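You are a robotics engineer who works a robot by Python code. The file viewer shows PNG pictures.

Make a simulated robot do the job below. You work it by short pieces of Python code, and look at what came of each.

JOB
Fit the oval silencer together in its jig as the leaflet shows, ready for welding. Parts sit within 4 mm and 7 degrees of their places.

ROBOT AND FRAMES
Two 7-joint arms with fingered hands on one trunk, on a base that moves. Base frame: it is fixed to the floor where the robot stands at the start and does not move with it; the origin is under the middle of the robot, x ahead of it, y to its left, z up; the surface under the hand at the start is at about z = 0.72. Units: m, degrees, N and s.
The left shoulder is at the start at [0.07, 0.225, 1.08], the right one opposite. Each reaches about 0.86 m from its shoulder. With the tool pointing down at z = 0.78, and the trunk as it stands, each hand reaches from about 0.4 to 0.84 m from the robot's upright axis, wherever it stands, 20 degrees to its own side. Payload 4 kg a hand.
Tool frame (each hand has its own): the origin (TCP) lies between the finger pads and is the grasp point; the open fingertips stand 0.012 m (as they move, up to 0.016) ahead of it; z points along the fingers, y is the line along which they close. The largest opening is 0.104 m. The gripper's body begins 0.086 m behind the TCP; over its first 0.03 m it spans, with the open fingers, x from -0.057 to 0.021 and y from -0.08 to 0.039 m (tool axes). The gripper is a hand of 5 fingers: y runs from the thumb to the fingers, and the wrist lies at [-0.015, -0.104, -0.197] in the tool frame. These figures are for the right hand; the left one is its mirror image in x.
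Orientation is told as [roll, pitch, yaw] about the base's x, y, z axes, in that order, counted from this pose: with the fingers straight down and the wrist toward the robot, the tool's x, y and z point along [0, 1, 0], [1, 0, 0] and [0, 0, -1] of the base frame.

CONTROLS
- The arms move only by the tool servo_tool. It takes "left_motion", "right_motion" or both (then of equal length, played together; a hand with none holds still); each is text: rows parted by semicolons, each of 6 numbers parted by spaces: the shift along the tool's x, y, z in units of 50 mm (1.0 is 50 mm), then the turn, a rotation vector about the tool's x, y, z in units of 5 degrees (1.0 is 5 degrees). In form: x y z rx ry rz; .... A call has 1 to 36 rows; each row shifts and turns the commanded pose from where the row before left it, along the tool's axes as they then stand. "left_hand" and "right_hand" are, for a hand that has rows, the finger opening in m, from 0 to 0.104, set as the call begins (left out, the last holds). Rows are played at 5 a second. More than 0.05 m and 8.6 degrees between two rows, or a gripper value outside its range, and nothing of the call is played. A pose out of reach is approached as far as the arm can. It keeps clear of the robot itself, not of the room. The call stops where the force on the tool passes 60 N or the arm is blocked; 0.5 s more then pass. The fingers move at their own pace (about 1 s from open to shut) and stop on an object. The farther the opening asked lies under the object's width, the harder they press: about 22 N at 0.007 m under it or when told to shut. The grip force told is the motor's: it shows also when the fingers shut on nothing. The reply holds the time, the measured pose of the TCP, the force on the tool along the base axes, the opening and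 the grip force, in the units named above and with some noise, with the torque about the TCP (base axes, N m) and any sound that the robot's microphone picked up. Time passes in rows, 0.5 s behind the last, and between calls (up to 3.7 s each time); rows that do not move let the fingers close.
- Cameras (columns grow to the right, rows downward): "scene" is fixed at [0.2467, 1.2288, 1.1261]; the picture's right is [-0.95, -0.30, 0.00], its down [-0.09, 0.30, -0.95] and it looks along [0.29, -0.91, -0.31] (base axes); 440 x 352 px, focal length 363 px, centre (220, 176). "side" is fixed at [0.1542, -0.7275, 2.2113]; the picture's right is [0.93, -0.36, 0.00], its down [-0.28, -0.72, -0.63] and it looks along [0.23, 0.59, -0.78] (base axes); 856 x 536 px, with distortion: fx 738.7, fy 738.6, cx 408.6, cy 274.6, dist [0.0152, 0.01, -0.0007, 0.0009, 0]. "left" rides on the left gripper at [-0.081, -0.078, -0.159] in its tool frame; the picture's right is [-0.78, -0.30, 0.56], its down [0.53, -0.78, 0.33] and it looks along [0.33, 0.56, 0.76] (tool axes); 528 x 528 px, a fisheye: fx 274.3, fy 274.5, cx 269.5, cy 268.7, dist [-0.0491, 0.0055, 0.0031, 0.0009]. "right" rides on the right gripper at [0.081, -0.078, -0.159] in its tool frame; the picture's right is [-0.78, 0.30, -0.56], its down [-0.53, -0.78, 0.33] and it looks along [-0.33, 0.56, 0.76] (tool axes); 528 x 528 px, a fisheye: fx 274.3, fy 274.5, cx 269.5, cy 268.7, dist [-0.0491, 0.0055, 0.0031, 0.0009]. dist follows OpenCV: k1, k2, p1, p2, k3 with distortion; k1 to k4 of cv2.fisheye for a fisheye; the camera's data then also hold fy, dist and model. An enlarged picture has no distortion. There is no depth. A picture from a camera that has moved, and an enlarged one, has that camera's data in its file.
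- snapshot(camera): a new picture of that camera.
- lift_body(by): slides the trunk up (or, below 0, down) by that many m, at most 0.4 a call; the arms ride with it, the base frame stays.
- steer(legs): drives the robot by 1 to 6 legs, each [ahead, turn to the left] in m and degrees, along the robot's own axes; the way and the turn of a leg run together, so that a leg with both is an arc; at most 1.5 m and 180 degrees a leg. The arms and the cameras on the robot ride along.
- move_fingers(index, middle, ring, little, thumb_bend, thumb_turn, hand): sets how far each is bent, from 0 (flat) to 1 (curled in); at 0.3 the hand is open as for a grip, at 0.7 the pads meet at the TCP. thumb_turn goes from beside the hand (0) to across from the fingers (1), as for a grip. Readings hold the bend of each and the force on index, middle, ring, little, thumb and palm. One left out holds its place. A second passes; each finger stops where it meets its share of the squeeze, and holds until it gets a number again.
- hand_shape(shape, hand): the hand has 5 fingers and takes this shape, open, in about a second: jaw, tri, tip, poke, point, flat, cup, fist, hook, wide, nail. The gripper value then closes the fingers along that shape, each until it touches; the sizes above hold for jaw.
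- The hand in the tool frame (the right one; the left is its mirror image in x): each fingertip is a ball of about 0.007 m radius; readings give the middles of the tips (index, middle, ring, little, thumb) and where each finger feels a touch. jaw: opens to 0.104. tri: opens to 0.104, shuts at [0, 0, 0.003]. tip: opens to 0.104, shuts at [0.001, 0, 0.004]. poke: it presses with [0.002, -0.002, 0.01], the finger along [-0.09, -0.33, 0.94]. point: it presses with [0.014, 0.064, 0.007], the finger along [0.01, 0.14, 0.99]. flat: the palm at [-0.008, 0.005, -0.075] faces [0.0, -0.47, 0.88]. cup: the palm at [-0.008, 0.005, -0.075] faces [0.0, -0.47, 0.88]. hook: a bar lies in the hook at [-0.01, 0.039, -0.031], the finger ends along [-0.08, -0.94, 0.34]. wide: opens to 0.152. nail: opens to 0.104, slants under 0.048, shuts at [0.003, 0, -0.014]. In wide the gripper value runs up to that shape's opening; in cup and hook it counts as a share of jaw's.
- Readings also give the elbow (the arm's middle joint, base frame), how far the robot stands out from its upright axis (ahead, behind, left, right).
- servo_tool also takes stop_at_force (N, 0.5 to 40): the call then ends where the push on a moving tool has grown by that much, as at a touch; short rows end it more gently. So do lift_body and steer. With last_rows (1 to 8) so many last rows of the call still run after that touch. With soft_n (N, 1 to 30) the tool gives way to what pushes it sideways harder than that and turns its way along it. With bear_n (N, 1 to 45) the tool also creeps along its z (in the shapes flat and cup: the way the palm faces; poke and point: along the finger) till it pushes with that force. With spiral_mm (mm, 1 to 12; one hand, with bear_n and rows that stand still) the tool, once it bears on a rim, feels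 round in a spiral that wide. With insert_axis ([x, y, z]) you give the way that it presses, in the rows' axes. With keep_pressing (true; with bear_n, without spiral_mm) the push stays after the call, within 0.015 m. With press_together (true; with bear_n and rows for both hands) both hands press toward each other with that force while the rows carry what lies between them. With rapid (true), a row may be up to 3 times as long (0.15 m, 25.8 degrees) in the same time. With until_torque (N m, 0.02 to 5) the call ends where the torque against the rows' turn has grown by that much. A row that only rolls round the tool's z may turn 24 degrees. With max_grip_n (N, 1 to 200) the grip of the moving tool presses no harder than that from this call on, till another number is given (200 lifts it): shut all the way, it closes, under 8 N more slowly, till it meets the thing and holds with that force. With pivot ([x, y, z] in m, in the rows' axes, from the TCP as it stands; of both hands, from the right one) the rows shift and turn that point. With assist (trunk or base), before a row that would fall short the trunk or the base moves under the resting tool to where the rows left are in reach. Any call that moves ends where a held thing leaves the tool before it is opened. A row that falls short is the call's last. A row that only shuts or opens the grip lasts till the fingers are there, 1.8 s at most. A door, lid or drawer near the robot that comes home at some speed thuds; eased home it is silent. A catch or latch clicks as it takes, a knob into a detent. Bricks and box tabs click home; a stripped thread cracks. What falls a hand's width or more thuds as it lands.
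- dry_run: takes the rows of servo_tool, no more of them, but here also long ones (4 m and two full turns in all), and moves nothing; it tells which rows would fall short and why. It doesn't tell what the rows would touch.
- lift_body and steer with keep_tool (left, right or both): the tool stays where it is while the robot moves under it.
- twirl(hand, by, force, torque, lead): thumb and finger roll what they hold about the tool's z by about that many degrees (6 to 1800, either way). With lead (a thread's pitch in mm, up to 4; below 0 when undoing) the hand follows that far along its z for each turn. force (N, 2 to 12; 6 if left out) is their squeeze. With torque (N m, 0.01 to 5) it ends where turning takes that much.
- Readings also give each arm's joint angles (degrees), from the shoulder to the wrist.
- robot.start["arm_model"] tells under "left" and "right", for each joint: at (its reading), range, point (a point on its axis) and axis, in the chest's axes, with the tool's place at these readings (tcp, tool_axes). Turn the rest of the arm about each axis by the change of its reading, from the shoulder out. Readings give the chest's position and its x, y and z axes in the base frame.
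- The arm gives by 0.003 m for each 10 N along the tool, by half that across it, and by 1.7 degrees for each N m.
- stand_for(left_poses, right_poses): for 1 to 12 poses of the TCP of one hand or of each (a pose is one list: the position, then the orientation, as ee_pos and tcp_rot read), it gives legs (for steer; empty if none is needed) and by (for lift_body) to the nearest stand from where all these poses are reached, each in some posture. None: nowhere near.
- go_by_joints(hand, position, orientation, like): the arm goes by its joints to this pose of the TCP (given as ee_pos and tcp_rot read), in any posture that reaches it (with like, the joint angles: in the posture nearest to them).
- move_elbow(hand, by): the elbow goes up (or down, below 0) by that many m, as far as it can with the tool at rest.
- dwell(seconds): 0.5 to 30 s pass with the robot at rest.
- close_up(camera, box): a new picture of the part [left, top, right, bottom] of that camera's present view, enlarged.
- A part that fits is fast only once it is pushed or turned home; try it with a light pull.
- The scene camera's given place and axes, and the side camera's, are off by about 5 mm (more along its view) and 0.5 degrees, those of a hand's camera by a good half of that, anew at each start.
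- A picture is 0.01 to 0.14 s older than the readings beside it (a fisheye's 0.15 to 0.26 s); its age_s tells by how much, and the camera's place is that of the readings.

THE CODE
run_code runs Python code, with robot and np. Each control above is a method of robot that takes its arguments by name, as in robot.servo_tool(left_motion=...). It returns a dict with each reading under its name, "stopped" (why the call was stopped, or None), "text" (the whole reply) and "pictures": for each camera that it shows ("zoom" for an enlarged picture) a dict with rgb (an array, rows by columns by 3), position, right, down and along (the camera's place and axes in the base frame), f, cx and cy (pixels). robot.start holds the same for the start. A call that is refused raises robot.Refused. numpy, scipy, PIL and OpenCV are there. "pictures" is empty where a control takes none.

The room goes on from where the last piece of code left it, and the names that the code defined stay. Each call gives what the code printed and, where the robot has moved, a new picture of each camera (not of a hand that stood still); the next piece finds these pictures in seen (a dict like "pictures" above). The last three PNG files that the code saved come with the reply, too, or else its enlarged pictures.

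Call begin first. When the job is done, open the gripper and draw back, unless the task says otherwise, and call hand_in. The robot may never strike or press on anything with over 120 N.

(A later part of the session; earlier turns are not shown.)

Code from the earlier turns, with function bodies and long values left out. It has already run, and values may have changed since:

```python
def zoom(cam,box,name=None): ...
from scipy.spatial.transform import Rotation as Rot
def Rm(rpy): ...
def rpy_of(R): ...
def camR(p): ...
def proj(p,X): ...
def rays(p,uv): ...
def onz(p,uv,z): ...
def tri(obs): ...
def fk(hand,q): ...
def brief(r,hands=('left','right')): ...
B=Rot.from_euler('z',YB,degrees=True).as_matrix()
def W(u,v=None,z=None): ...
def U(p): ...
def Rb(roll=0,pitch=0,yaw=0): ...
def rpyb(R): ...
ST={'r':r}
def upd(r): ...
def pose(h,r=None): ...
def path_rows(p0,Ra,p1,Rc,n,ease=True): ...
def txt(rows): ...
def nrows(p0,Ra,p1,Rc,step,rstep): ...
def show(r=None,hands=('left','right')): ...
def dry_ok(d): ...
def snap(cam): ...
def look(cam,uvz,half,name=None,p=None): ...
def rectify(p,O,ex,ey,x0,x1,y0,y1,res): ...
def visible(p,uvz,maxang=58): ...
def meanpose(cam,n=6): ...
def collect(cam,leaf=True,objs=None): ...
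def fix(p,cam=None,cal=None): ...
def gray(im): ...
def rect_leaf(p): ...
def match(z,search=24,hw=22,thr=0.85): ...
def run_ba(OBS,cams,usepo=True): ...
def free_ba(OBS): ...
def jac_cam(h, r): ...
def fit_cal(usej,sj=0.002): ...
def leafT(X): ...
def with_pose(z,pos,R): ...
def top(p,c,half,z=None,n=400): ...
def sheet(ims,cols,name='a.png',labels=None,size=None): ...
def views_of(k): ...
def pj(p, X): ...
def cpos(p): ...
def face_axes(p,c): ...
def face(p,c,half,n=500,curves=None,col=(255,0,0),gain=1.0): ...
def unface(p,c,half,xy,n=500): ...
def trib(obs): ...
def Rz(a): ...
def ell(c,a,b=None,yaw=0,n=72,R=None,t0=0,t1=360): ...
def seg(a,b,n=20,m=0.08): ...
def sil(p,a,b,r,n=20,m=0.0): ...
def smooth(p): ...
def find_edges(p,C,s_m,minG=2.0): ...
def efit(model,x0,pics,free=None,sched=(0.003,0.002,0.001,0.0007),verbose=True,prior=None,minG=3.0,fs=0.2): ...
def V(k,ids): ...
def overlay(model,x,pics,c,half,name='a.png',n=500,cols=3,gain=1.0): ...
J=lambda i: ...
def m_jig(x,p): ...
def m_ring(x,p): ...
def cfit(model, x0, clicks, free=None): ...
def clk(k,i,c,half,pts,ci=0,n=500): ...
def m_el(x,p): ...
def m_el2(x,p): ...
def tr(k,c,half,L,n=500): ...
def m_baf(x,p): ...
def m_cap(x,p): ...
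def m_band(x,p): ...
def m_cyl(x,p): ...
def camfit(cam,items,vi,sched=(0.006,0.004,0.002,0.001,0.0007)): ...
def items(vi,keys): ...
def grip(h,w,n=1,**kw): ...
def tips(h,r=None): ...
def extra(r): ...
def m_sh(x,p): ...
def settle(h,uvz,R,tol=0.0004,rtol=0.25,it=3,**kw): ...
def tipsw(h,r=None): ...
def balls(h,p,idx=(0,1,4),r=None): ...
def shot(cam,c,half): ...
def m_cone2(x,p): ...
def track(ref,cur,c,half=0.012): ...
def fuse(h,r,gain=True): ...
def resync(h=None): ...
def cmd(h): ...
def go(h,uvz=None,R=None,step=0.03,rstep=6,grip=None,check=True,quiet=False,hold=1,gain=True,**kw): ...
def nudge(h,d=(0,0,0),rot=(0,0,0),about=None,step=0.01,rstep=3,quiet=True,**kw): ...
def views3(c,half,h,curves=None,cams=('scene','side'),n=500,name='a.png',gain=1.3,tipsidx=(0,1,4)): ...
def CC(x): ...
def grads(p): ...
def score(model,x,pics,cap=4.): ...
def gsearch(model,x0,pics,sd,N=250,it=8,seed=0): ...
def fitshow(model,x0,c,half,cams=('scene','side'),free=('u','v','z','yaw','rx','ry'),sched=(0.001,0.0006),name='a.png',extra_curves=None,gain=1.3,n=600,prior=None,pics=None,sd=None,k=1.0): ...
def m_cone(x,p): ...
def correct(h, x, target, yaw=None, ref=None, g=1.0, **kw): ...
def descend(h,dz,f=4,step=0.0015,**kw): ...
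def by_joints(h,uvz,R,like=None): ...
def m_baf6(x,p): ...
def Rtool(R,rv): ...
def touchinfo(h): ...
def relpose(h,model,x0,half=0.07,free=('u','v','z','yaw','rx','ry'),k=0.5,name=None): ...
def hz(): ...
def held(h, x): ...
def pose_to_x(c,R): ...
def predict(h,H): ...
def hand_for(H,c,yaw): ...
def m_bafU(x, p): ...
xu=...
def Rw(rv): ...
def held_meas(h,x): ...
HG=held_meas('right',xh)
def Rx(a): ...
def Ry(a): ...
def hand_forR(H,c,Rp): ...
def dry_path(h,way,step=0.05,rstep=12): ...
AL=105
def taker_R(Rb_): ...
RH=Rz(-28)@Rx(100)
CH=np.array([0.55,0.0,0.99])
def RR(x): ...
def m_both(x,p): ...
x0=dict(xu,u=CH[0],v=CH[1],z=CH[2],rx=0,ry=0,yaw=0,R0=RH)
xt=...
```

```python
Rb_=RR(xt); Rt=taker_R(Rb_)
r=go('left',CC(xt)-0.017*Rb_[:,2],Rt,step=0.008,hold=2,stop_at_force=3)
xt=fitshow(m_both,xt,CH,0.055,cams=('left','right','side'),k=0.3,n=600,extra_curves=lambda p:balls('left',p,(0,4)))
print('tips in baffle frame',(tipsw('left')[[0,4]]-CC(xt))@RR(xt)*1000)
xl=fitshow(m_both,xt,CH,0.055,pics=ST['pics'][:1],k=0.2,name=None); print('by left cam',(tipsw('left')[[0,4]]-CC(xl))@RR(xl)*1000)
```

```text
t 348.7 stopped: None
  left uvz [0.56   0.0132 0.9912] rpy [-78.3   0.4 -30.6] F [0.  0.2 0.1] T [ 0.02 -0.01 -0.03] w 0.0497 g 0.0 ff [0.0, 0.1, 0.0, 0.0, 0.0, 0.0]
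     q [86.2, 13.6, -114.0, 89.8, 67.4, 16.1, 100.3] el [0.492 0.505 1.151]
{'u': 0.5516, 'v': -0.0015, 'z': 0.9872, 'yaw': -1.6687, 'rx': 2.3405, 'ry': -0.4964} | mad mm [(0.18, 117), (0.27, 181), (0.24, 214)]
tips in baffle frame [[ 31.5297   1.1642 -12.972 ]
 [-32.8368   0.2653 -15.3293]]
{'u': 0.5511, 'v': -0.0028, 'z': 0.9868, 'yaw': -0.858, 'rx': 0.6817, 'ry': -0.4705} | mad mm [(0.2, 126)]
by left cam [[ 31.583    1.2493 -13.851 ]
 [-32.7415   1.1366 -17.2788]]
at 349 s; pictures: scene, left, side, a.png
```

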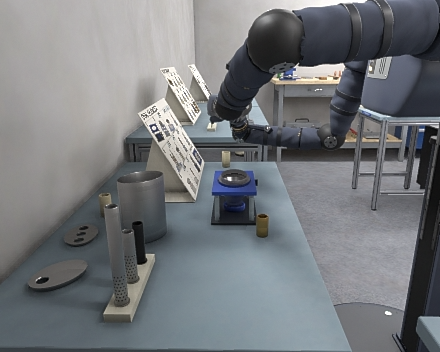

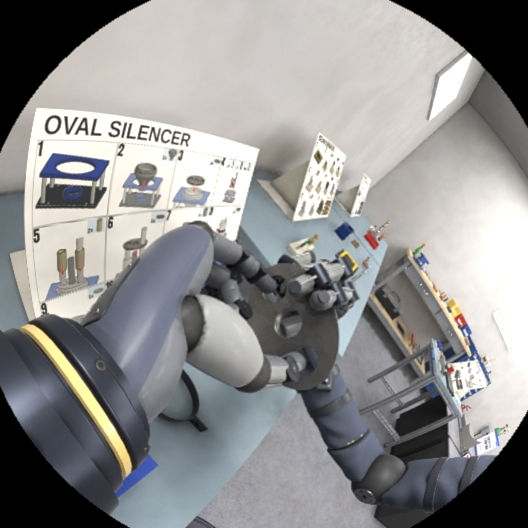

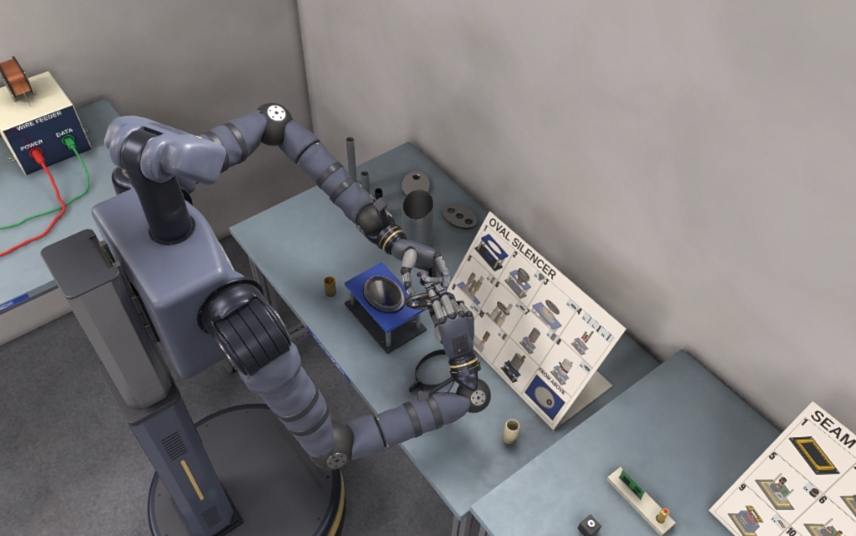

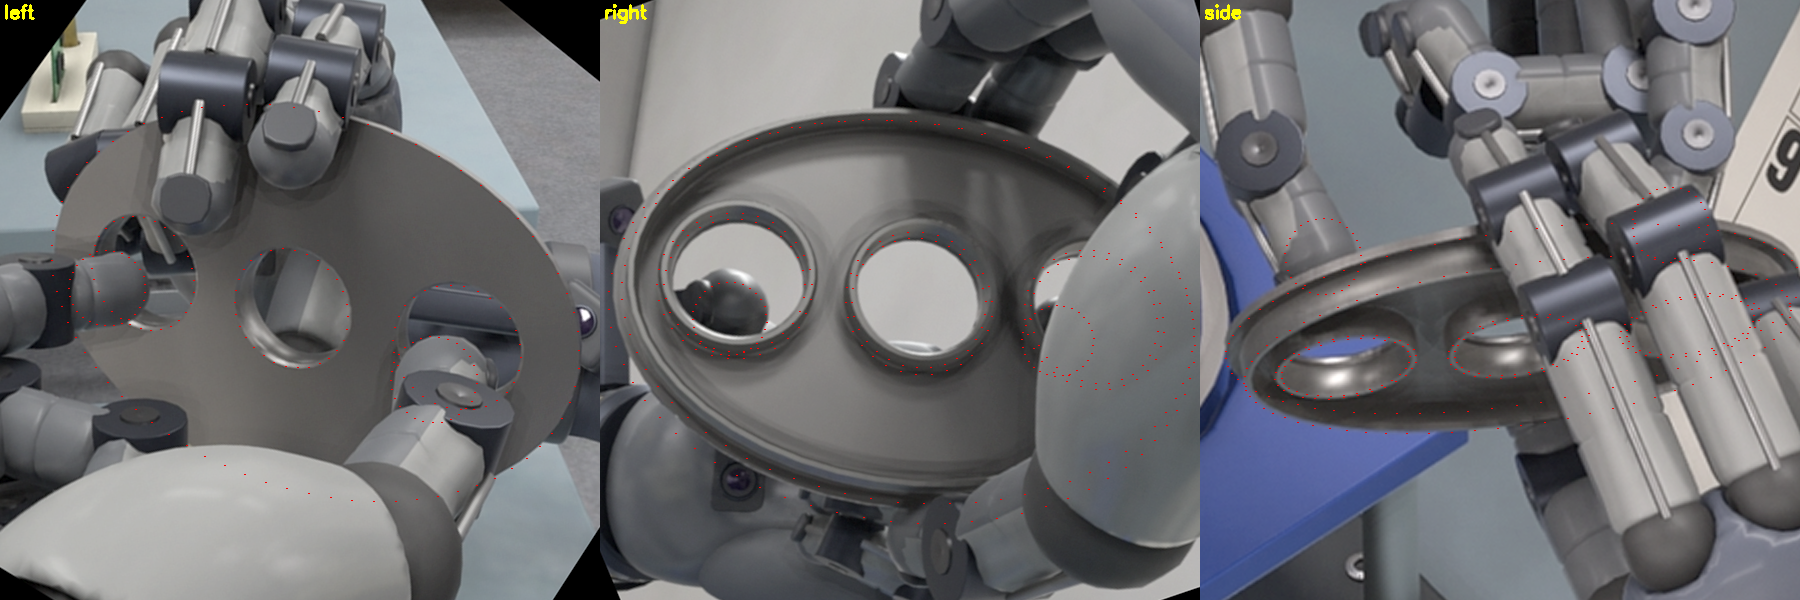

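```python
Rb_=RR(xt)
r=grip('left',0.046,3)
r=nudge('left',Rb_@[0.0008,-0.001,0],Rb_[:,1]*3.0,hold=1)
r=nudge('left',Rb_@[0,0,0.0205],step=0.0015,hold=0,stop_at_force=2.0); r=upd(robot.dwell(seconds=0.6)); show(); touchinfo('left'); touchinfo('right')
xt=fitshow(m_both,xt,CH,0.055,cams=('left','right','side'),k=0.3,n=600,extra_curves=lambda p:balls('left',p,(0,4)))
print('tips in baffle frame',(tipsw('left')[[0,4]]-CC(xt))@RR(xt)*1000)
```

```text
t 354.3 stopped: None
  left uvz [ 0.5502 -0.0045  0.9873] rpy [-78.   -0.1 -27.8] F [-0.3 -0.1 -0.3] T [ 0.04 -0.05  0.01] w 0.0458 g 0.0 ff [0.0, 0.0, 0.0, 0.1, 0.0, 0.0]
     q [73.9, 14.9, -99.3, 91.8, 70.9, 3.1, 85.5] el [0.479 0.514 1.088]
  right uvz [0.5609 0.0022 0.9857] rpy [-166.8  -86.1 -117.5] F [-0.   0.  -1.4] T [ 0.   -0.03  0.01] w 0.0551 g 11.9 ff [9.6, 1.1, 0.3, 0.0, 11.7, 0.0]
     q [8.0, 17.0, 12.3, 81.8, 145.5, -88.3, -88.2] el [ 0.231 -0.107  0.869]
     idx c [ 0.2 29.5  3.7] touch-c None F 0.0
     mid c [  8.7  -3.8 -47.6] touch-c None F 0.0
     thb c [  0.6 -30.5   3.3] touch-c None F 0.0
     idx c [ 9.3 38.3  3.6] touch-c [  0.1   1.6 -15.9] F 9.6
     mid c [-8.6 27.8  1.4] touch-c [  1.8  10.1 -17.7] F 1.1
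     thb c [ -1.2 -36.6   3.5] touch-c [ 1.5  2.7 -6.6] F 11.7
{'u': 0.5514, 'v': -0.0019, 'z': 0.9867, 'yaw': -1.2779, 'rx': 1.8848, 'ry': 0.1919} | mad mm [(0.18, 96), (0.22, 175), (0.21, 192)]
tips in baffle frame [[ 29.8272   1.4105   5.462 ]
 [-30.146    0.1008   6.8093]]
at 354 s; pictures: scene, left, side, a.png
```

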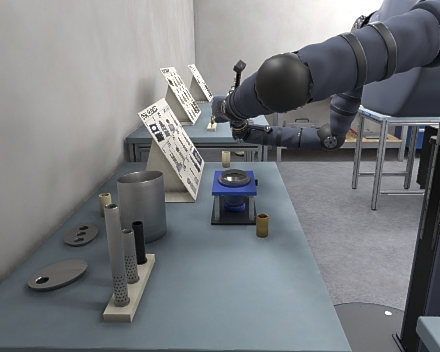

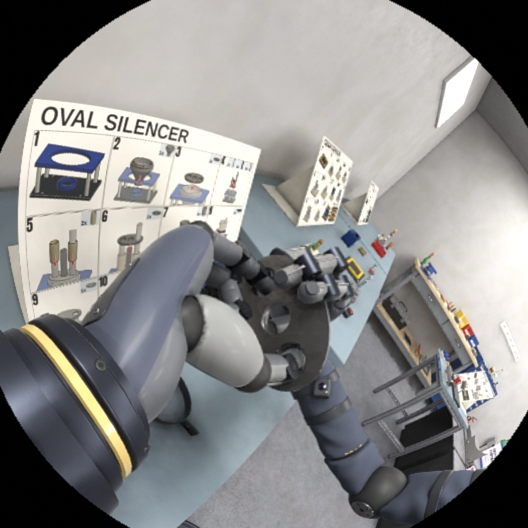

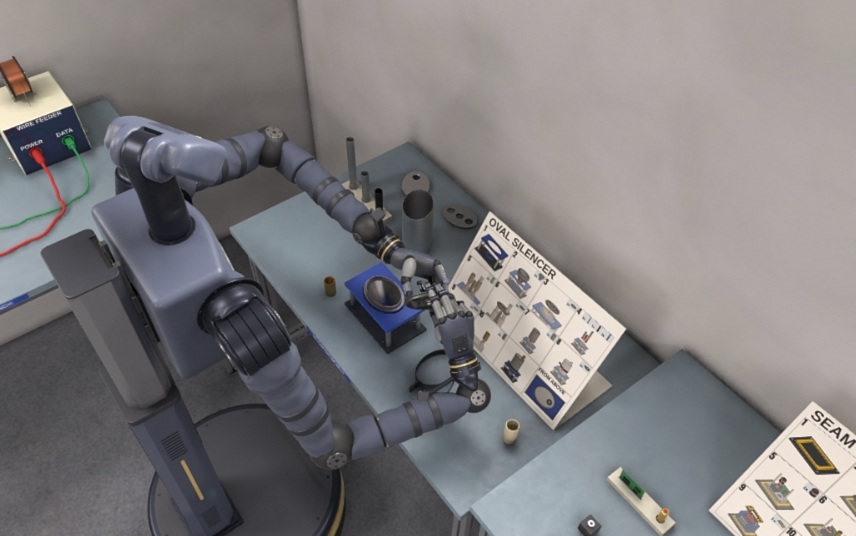

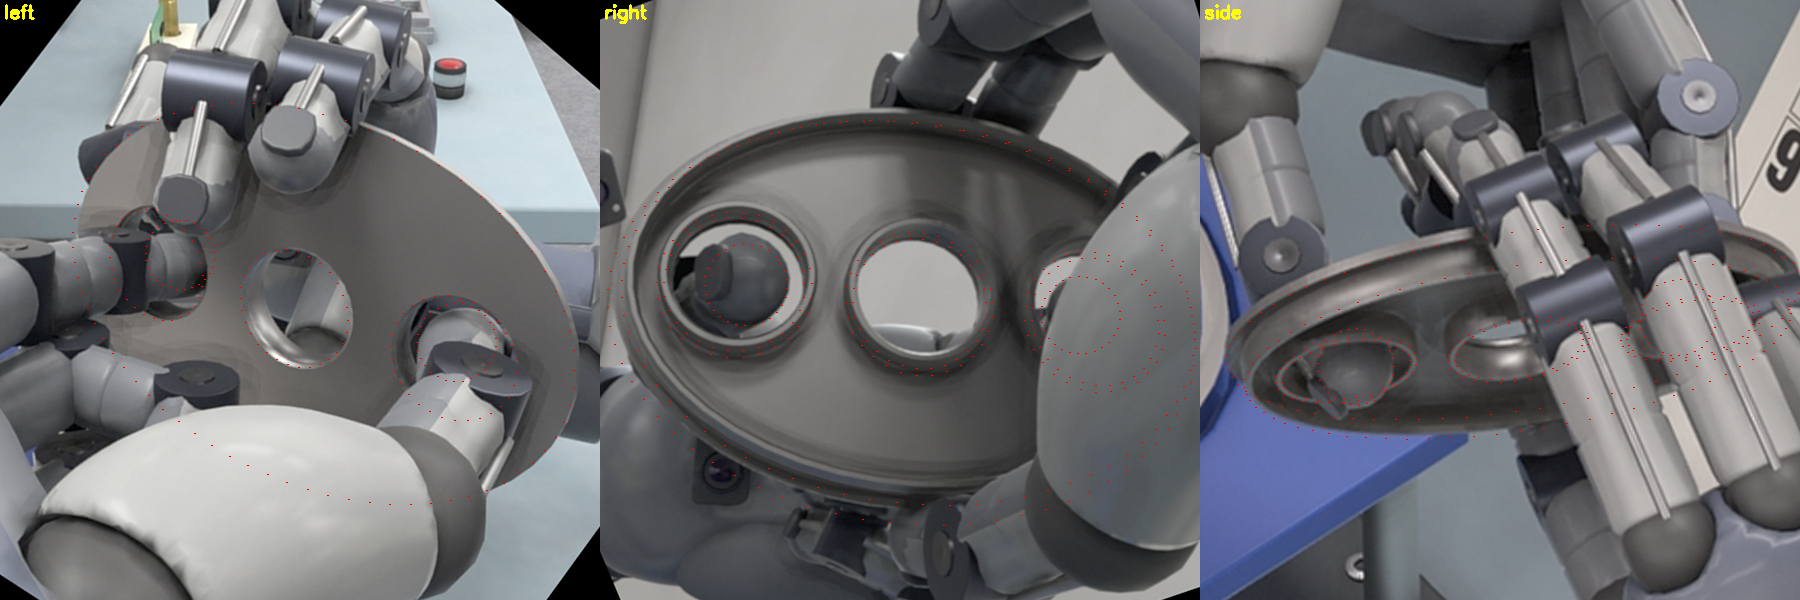

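```python
r=nudge('left',RR(xt)@[0.0008,0,0],hold=1)
r=grip('left',0.038,4,max_grip_n=3); 
r=grip('left',0.02,7,max_grip_n=11); show(); touchinfo('left'); touchinfo('right')
xt=fitshow(m_both,xt,CH,0.055,cams=('left','right','side'),k=0.3,n=600,extra_curves=lambda p:balls('left',p,(0,4)))
print('tips in baffle frame',(tipsw('left')[[0,4]]-CC(xt))@RR(xt)*1000)
```

```text
t 358.8 stopped: None
  left uvz [ 0.5512 -0.0054  0.9878] rpy [-78.   -0.1 -27.8] F [-0.6  0.2  0.3] T [-0.01  0.01  0.03] w 0.0372 g 10.9 ff [10.9, 0.1, 0.0, 0.1, 11.4, 0.0]
     q [74.2, 14.7, -99.5, 91.7, 70.9, 3.2, 85.7] el [0.479 0.512 1.086]
  right uvz [0.561  0.0023 0.9857] rpy [-166.4  -86.  -117.8] F [ 0.3 -0.1 -1.4] T [ 0.01 -0.05 -0.01] w 0.055 g 11.9 ff [9.6, 1.2, 0.1, 0.0, 12.0, 0.0]
     q [8.0, 17.0, 12.3, 81.7, 145.5, -88.3, -88.2] el [ 0.231 -0.107  0.869]
     idx c [-1.8 24.2  3.9] touch-c [ 1.9 -3.9  0.7] F 10.9
     mid c [  8.9  -1.7 -58.8] touch-c None F 0.1
     thb c [ -0.1 -26.5   3. ] touch-c [-0.3  5.9 -0.2] F 11.4
     idx c [ 9.3 38.3  3.6] touch-c [ -0.1   1.4 -15.7] F 9.6
     mid c [-9.1 28.   2.3] touch-c [  2.9   9.6 -18.1] F 1.2
     thb c [  0.1 -37.2   2.7] touch-c [-0.8  5.  -5.2] F 12.0
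{'u': 0.5517, 'v': -0.0029, 'z': 0.9877, 'yaw': -0.7733, 'rx': 2.3312, 'ry': 1.1316} | mad mm [(0.24, 98), (0.19, 188), (0.29, 195)]
tips in baffle frame [[ 25.026    3.1674   5.7036]
 [-25.5926  -0.2763   5.9991]]
at 359 s; pictures: scene, left, side, a.png
```

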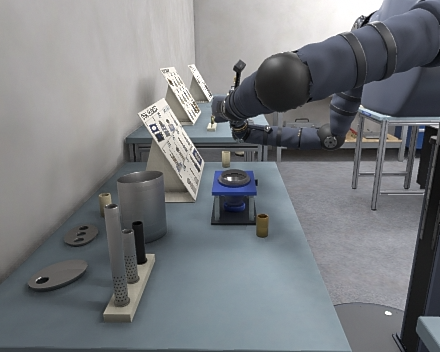

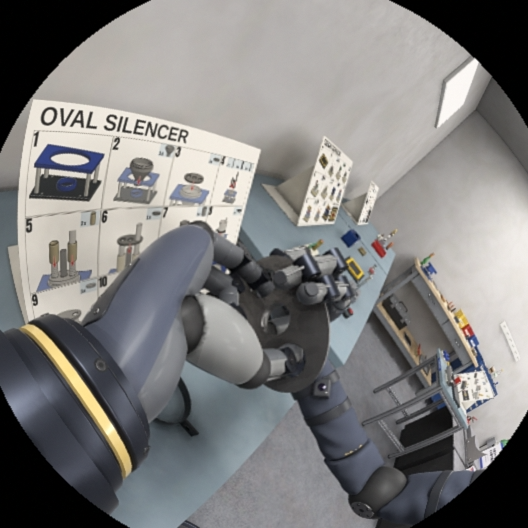

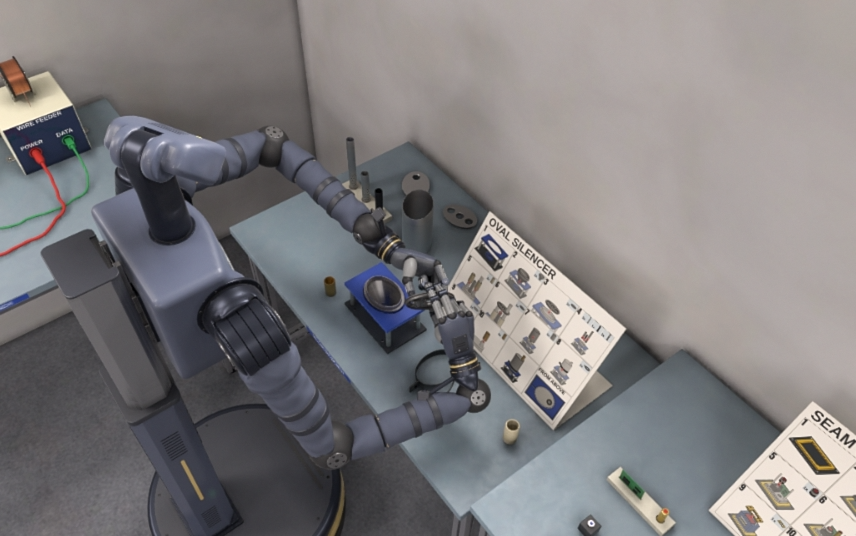

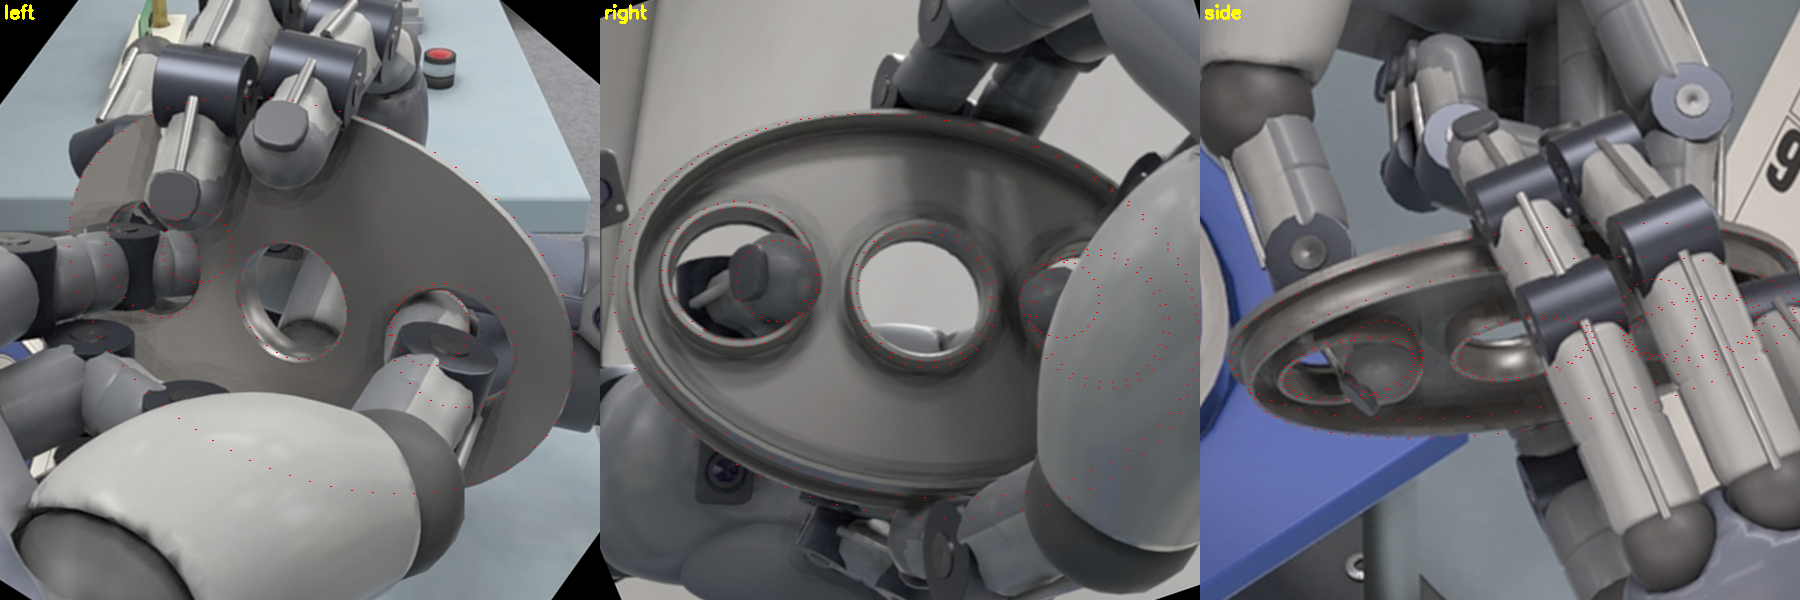

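```python
print(ST['r']['right_bend'])
r=upd(robot.move_fingers(index=0.40,middle=0.42,ring=1.0,little=1.0,thumb_bend=0.40,hand='right')); extra(r); show()
r=upd(robot.move_fingers(index=0.28,middle=0.28,ring=1.0,little=1.0,thumb_bend=0.30,hand='right')); extra(r); show(); touchinfo('left'); touchinfo('right')
xt=fitshow(m_both,xt,CH,0.065,cams=('left','right','side'),k=0.8,n=600)
print('left tips in baffle frame',(tipsw('left')[[0,4]]-CC(xt))@RR(xt)*1000); print('right tips',(tipsw('right')-CC(xt))@RR(xt)*1000)
```

```text
[0.46, 0.55, 1.0, 1.0, 0.5, 1.0]
t 360.1 stopped: None
  left uvz [ 0.5513 -0.0053  0.9876] rpy [-78.   -0.1 -27.8] F [-0.   0.1 -0. ] T [ 0.01  0.02 -0.02] w 0.0363 g 5.0 ff [5.2, 0.2, 0.0, 0.0, 5.1, 0.0]
     q [74.1, 14.7, -99.5, 91.6, 70.9, 3.3, 85.7] el [0.479 0.512 1.086]
  right uvz [0.5609 0.0022 0.9859] rpy [-166.9  -86.  -117.4] F [-0.3 -0.2 -0.2] T [ 0.01 -0.01 -0.01] w 0.078 g 0.1 ff [0.0, 0.1, 0.1, 0.0, 0.1, 0.0]
     q [7.9, 17.0, 12.3, 81.8, 145.5, -88.2, -88.2] el [ 0.231 -0.107  0.869]
t 361.3 stopped: None
  left uvz [ 0.5513 -0.0053  0.9876] rpy [-78.   -0.1 -27.8] F [0.  0.2 0.1] T [0.04 0.01 0.03] w 0.0363 g 5.2 ff [5.2, 0.0, 0.0, 0.0, 5.2, 0.1]
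     q [74.2, 14.7, -99.6, 91.6, 70.9, 3.3, 85.7] el [0.479 0.512 1.086]
  right uvz [0.561  0.0023 0.9859] rpy [-166.9  -86.  -117.4] F [ 0.2 -0.2  0.1] T [-0.    0.02  0.03] w 0.0947 g 0.1 ff [0.1, 0.0, 0.0, 0.1, 0.0, 0.0]
     q [8.0, 17.0, 12.3, 81.8, 145.5, -88.2, -88.2] el [ 0.231 -0.107  0.869]
     idx c [ 0.4 24.5  4.3] touch-c [-0.4 -5.1 -0.6] F 5.2
     mid c [  9.3  -1.7 -58.2] touch-c None F 0.0
     thb c [ -0.1 -27.6   2.9] touch-c [0.1 6.3 0.2] F 5.2
     idx c [ 6.  51.   4.3] touch-c None F 0.1
     mid c [-11.3  61.8   1.7] touch-c None F 0.0
     thb c [ -3.6 -57.2   2. ] touch-c None F 0.0
{'u': 0.5525, 'v': -0.0004, 'z': 0.9872, 'yaw': -2.465, 'rx': -1.7914, 'ry': 3.1549} | mad mm [(0.24, 93), (0.24, 182), (0.3, 185)]
left tips in baffle frame [[ 26.1651   0.9465   7.7072]
 [-25.9334   0.1401   9.0165]]
right tips [[ -2.3726  48.7417 -11.4399]
 [ 14.6543  59.8858 -14.3696]
 [ 46.902   -6.8073  46.2186]
 [ 59.1519  -7.3547  48.5011]
 [ 10.4825 -59.0336  -6.5494]]
at 361 s; pictures: scene, right, side, a.png
```

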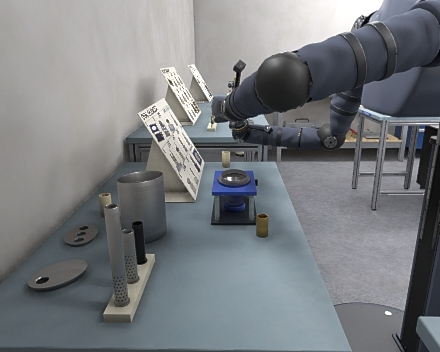

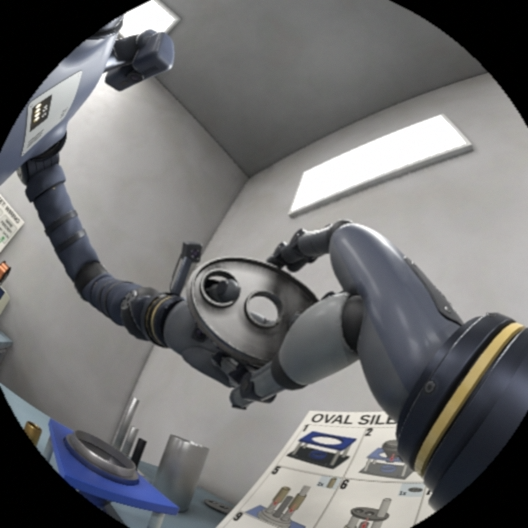

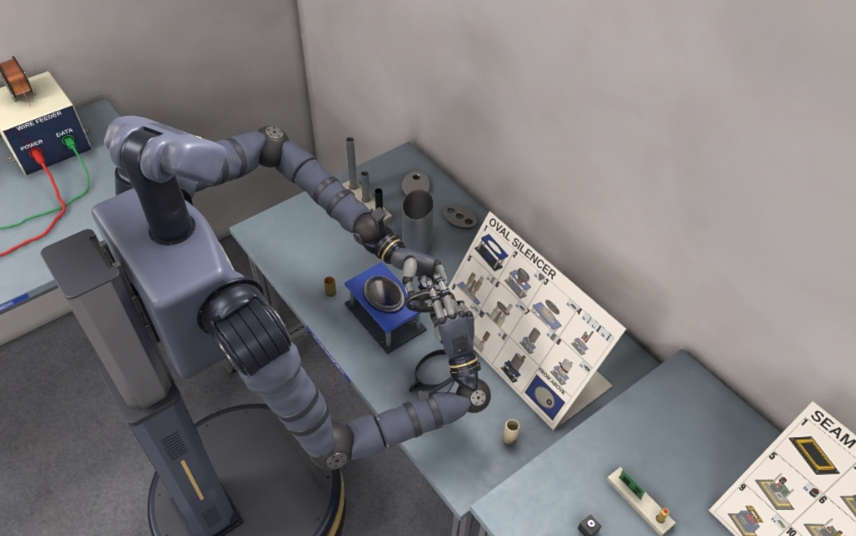

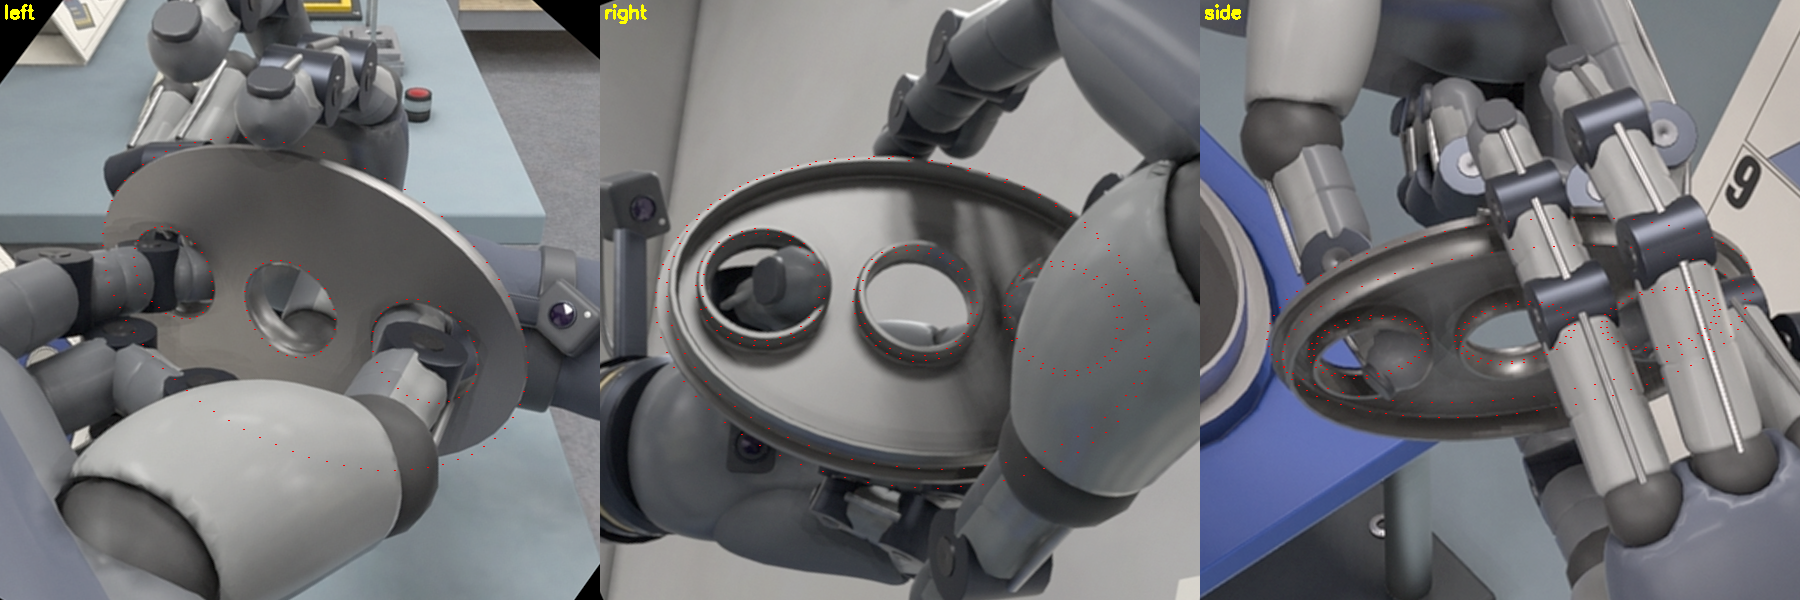

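```python
def rebase(x):
    y=dict(x); y['R0']=RR(x); y['rx']=y['ry']=y['yaw']=0; return y
pics=ST['pics']; res=[]
for a in range(-40,41,10):
    x0=rebase(xt); x0['R0']=x0['R0']@Rx(a)
    xx=gsearch(m_both,x0,pics,dict(u=0.002,v=0.002,z=0.002,yaw=2.5,rx=2.5,ry=2.5),N=150,it=7); res.append((score(m_both,xx,pics),a,xx))
print([(round(s),a) for s,a,_ in res]); xt=rebase(max(res,key=lambda t:t[0])[2])
xt=fitshow(m_both,xt,CH,0.065,pics=pics,k=0.3,n=600)
print('left tips in baffle frame',(tipsw('left')[[0,4]]-CC(xt))@RR(xt)*1000); print('right tips',(tipsw('right')-CC(xt))@RR(xt)*1000)
HL=held_meas('left',xt); print(HL)
```

```text
[(335, -40), (369, -30), (411, -20), (467, -10), (460, 0), (396, 10), (370, 20), (352, 30), (282, 40)]
{'u': 0.5523, 'v': -0.0023, 'z': 0.9862, 'yaw': -0.1155, 'rx': -0.8533, 'ry': 0.0425} | mad mm [(0.18, 119), (0.2, 191), (0.29, 192)]
left tips in baffle frame [[ 25.3363   0.6918   6.2201]
 [-26.7707  -0.1542   7.0941]]
right tips [[ -2.9938  50.8491  -5.9063]
 [ 14.0716  62.2548  -7.0776]
 [ 45.821  -12.6603  43.306 ]
 [ 58.0556 -13.5689  45.5554]
 [  9.6301 -56.5197 -16.7357]]
(array([ 0.002 , -0.0006, -0.0028]), array([[ 0.0215, -0.972 , -0.2339],
       [ 0.9987,  0.0318, -0.0406],
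       [ 0.0469, -0.2327,  0.9714]]))
at 361 s; pictures: a.png
```

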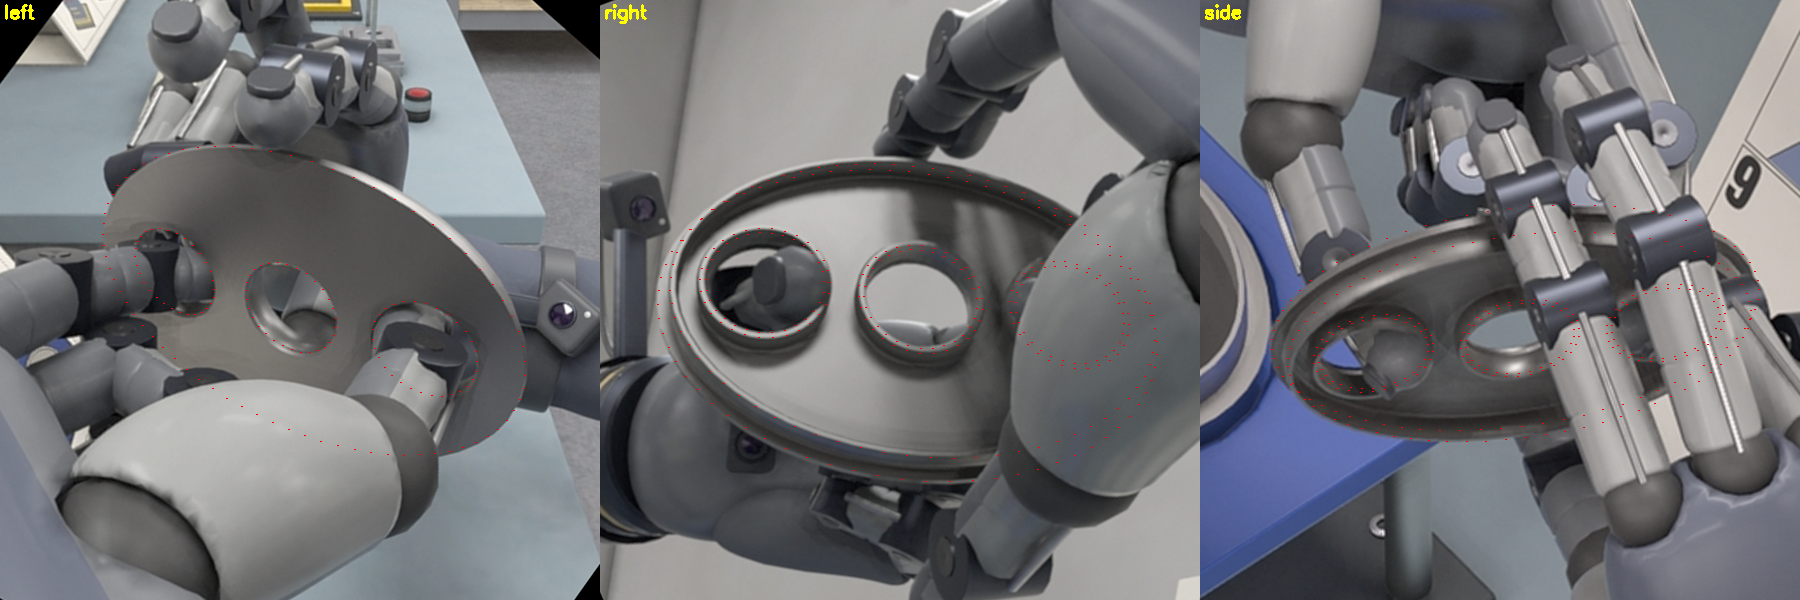

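```python
r=grip('left',0.0,6,max_grip_n=10); show(r,('left',)); touchinfo('left')
r=nudge('right',RR(xt)[:,2]*0.05,step=0.005,stop_at_force=2,quiet=False)
xt=fitshow(m_both,rebase(xt),CH,0.065,cams=('left','right','side'),k=1,n=600)
print('left tips in baffle frame',(tipsw('left')[[0,4]]-CC(xt))@RR(xt)*1000)
HL=held_meas('left',xt); print(HL); show()
```

```text
t 362.8 stopped: None
  left uvz [ 0.5513 -0.0053  0.9876] rpy [-78.   -0.1 -27.8] F [ 0.  -0.2 -0. ] T [ 0.01  0.02 -0.01] w 0.0363 g 4.2 ff [4.8, 0.1, 0.1, 0.0, 4.8, 0.0]
     q [74.2, 14.7, -99.6, 91.6, 70.9, 3.3, 85.7] el [0.479 0.512 1.086]
     idx c [ 0.4 24.5  4.3] touch-c [-0.2 -4.5  0. ] F 4.8
     mid c [  8.8  -3.3 -57.4] touch-c None F 0.1
     thb c [ -0.1 -27.6   2.9] touch-c [ 0.8  6.8 -0.4] F 4.8
t 365.4 stopped: None
  right uvz [ 0.5353 -0.0421  0.9875] rpy [-166.9  -86.  -117.5] F [-0.2 -0.6  0.4] T [0.01 0.01 0.03] w 0.1025 g 0.0 ff [0.0, 0.1, 0.0, 0.0, 0.0, 0.1]
     q [5.7, 18.0, 19.6, 81.9, 146.3, -93.3, -83.6] el [ 0.218 -0.113  0.869]
{'u': 0.552, 'v': -0.0029, 'z': 0.9856, 'yaw': 2.2166, 'rx': 2.126, 'ry': -1.2988} | mad mm [(0.25, 97), (0.25, 187), (0.32, 229)]
left tips in baffle frame [[ 25.0544   1.286    6.4065]
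 [-27.0489   0.5823   5.2357]]
(array([ 0.0022, -0.0006, -0.0019]), array([[ 0.0272, -0.9811, -0.1916],
       [ 0.9996,  0.0281, -0.0021],
       [ 0.0074, -0.1915,  0.9815]]))
t 365.4 stopped: None
  left uvz [ 0.5515 -0.0053  0.9874] rpy [-78.   -0.1 -27.8] F [ 0.5 -0.1 -0.5] T [ 0.03 -0.02  0.01] w 0.0363 g 4.4 ff [4.8, 0.1, 0.0, 0.1, 4.8, 0.0]
     q [74.1, 14.7, -99.6, 91.6, 70.9, 3.3, 85.7] el [0.479 0.512 1.086]
  right uvz [ 0.5353 -0.0421  0.9875] rpy [-166.9  -86.  -117.5] F [-0.2 -0.6  0.4] T [0.01 0.01 0.03] w 0.1025 g 0.0 ff [0.0, 0.1, 0.0, 0.0, 0.0, 0.1]
     q [5.7, 18.0, 19.6, 81.9, 146.3, -93.3, -83.6] el [ 0.218 -0.113  0.869]
at 365 s; pictures: scene, right, side, a.png
```

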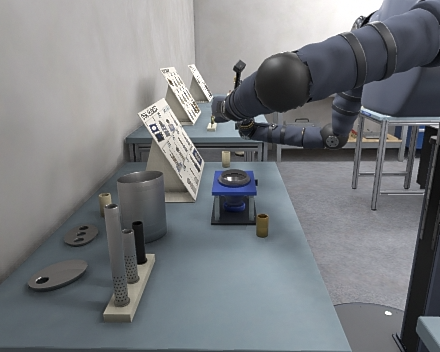

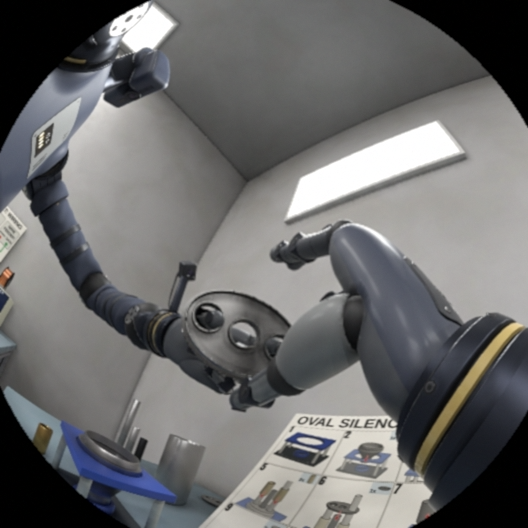

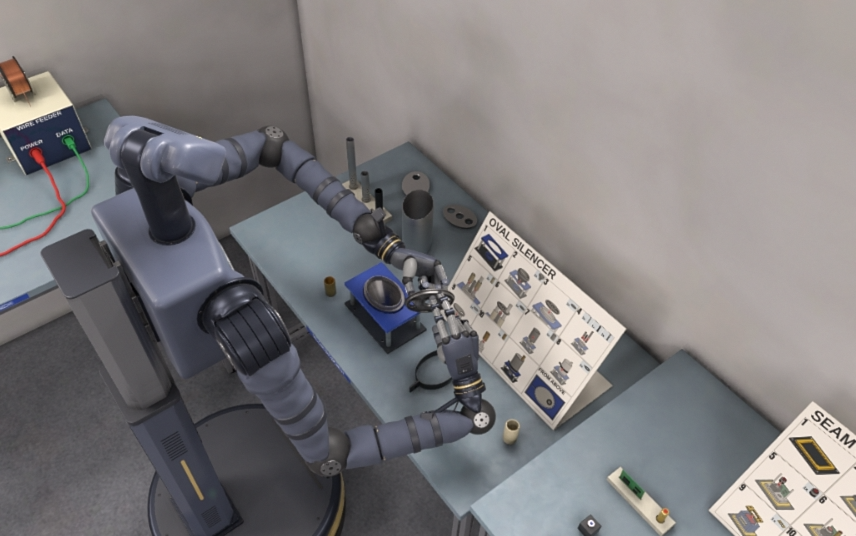

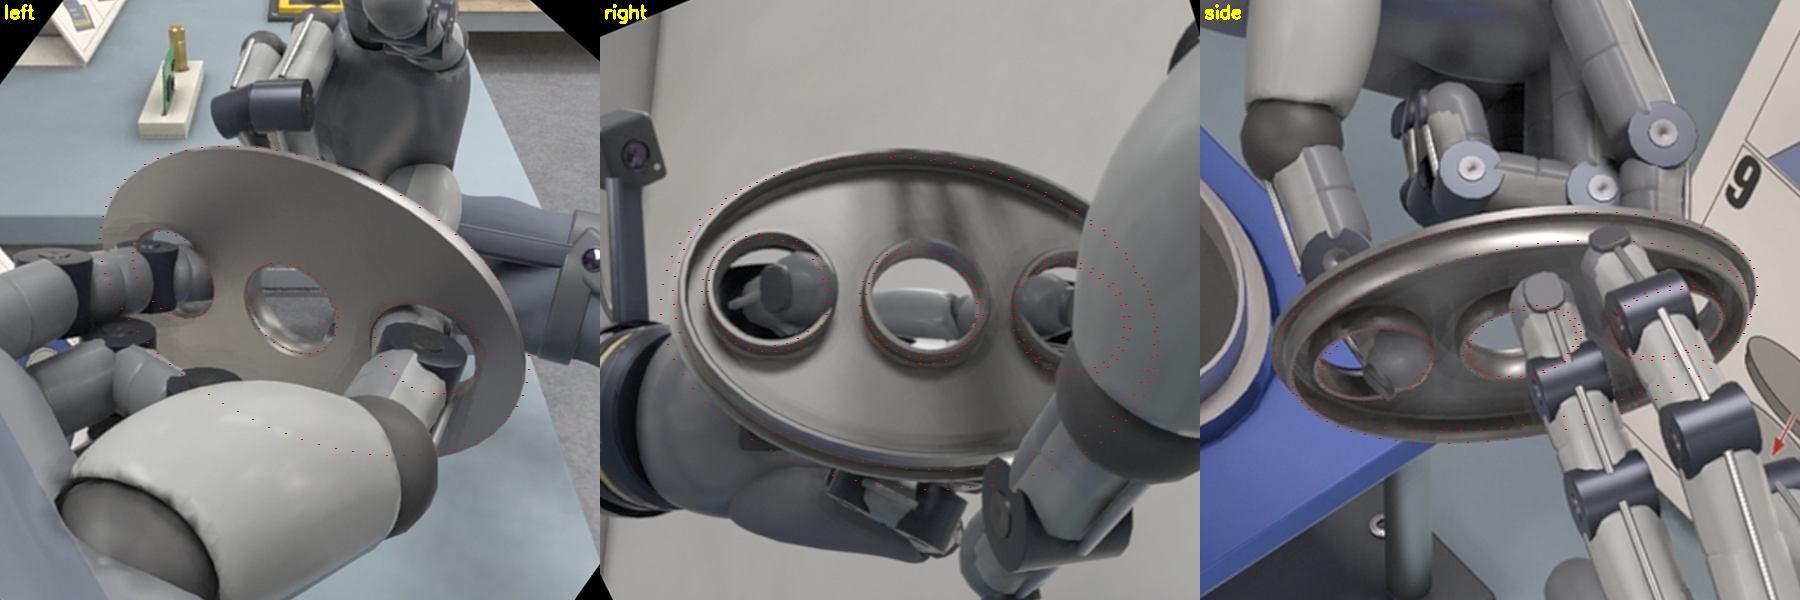

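```python
r=nudge('right',RR(xt)[:,2]*0.03,step=0.01)
r=grip('left',0.040,3,max_grip_n=10); show(r,('left',))
r=grip('left',0.025,7,max_grip_n=10); show(r,('left',)); touchinfo('left')
xt=fitshow(m_both,rebase(xt),CH,0.065,cams=('left','side'),k=1.2,n=600)
print('left tips in baffle frame',(tipsw('left')[[0,4]]-CC(xt))@RR(xt)*1000)
HL=held_meas('left',xt); print(HL)
```

```text
t 367.5 stopped: None
  left uvz [ 0.5513 -0.0053  0.9876] rpy [-78.   -0.1 -27.8] F [ 0.1  0.1 -1.3] T [-0.01  0.02  0.01] w 0.0387 g 0.0 ff [0.6, 0.0, 0.1, 0.2, 0.7, 0.0]
     q [74.2, 14.7, -99.6, 91.6, 70.9, 3.3, 85.7] el [0.479 0.512 1.086]
t 369.1 stopped: None
  left uvz [ 0.5513 -0.0053  0.9876] rpy [-78.   -0.1 -27.8] F [ 0.2  0.1 -0.1] T [ 0.05 -0.01 -0.01] w 0.0357 g 4.3 ff [4.0, 0.0, 0.1, 0.0, 4.0, 0.1]
     q [74.2, 14.7, -99.6, 91.6, 70.9, 3.3, 85.7] el [0.479 0.512 1.086]
     idx c [ 0.3 25.1  4.4] touch-c [-0.3 -4.1 -1.6] F 4.0
     mid c [  8.7  -2.9 -56.6] touch-c None F 0.0
     thb c [ -0.1 -27.    3.3] touch-c [-0.7  4.7 -1.7] F 4.0
{'u': 0.5522, 'v': -0.002, 'z': 0.9828, 'yaw': -1.6637, 'rx': -4.7249, 'ry': 0.4584} | mad mm [(0.23, 97), (0.25, 235)]
left tips in baffle frame [[ 26.1311   3.0576   6.9378]
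 [-25.9701   3.9332   7.6314]]
(array([ 0.0054, -0.0008, -0.0022]), array([[-0.0121, -0.9641, -0.2652],
       [ 0.9995, -0.0038, -0.0316],
       [ 0.0295, -0.2654,  0.9637]]))
at 369 s; pictures: scene, right, side, a.png
```

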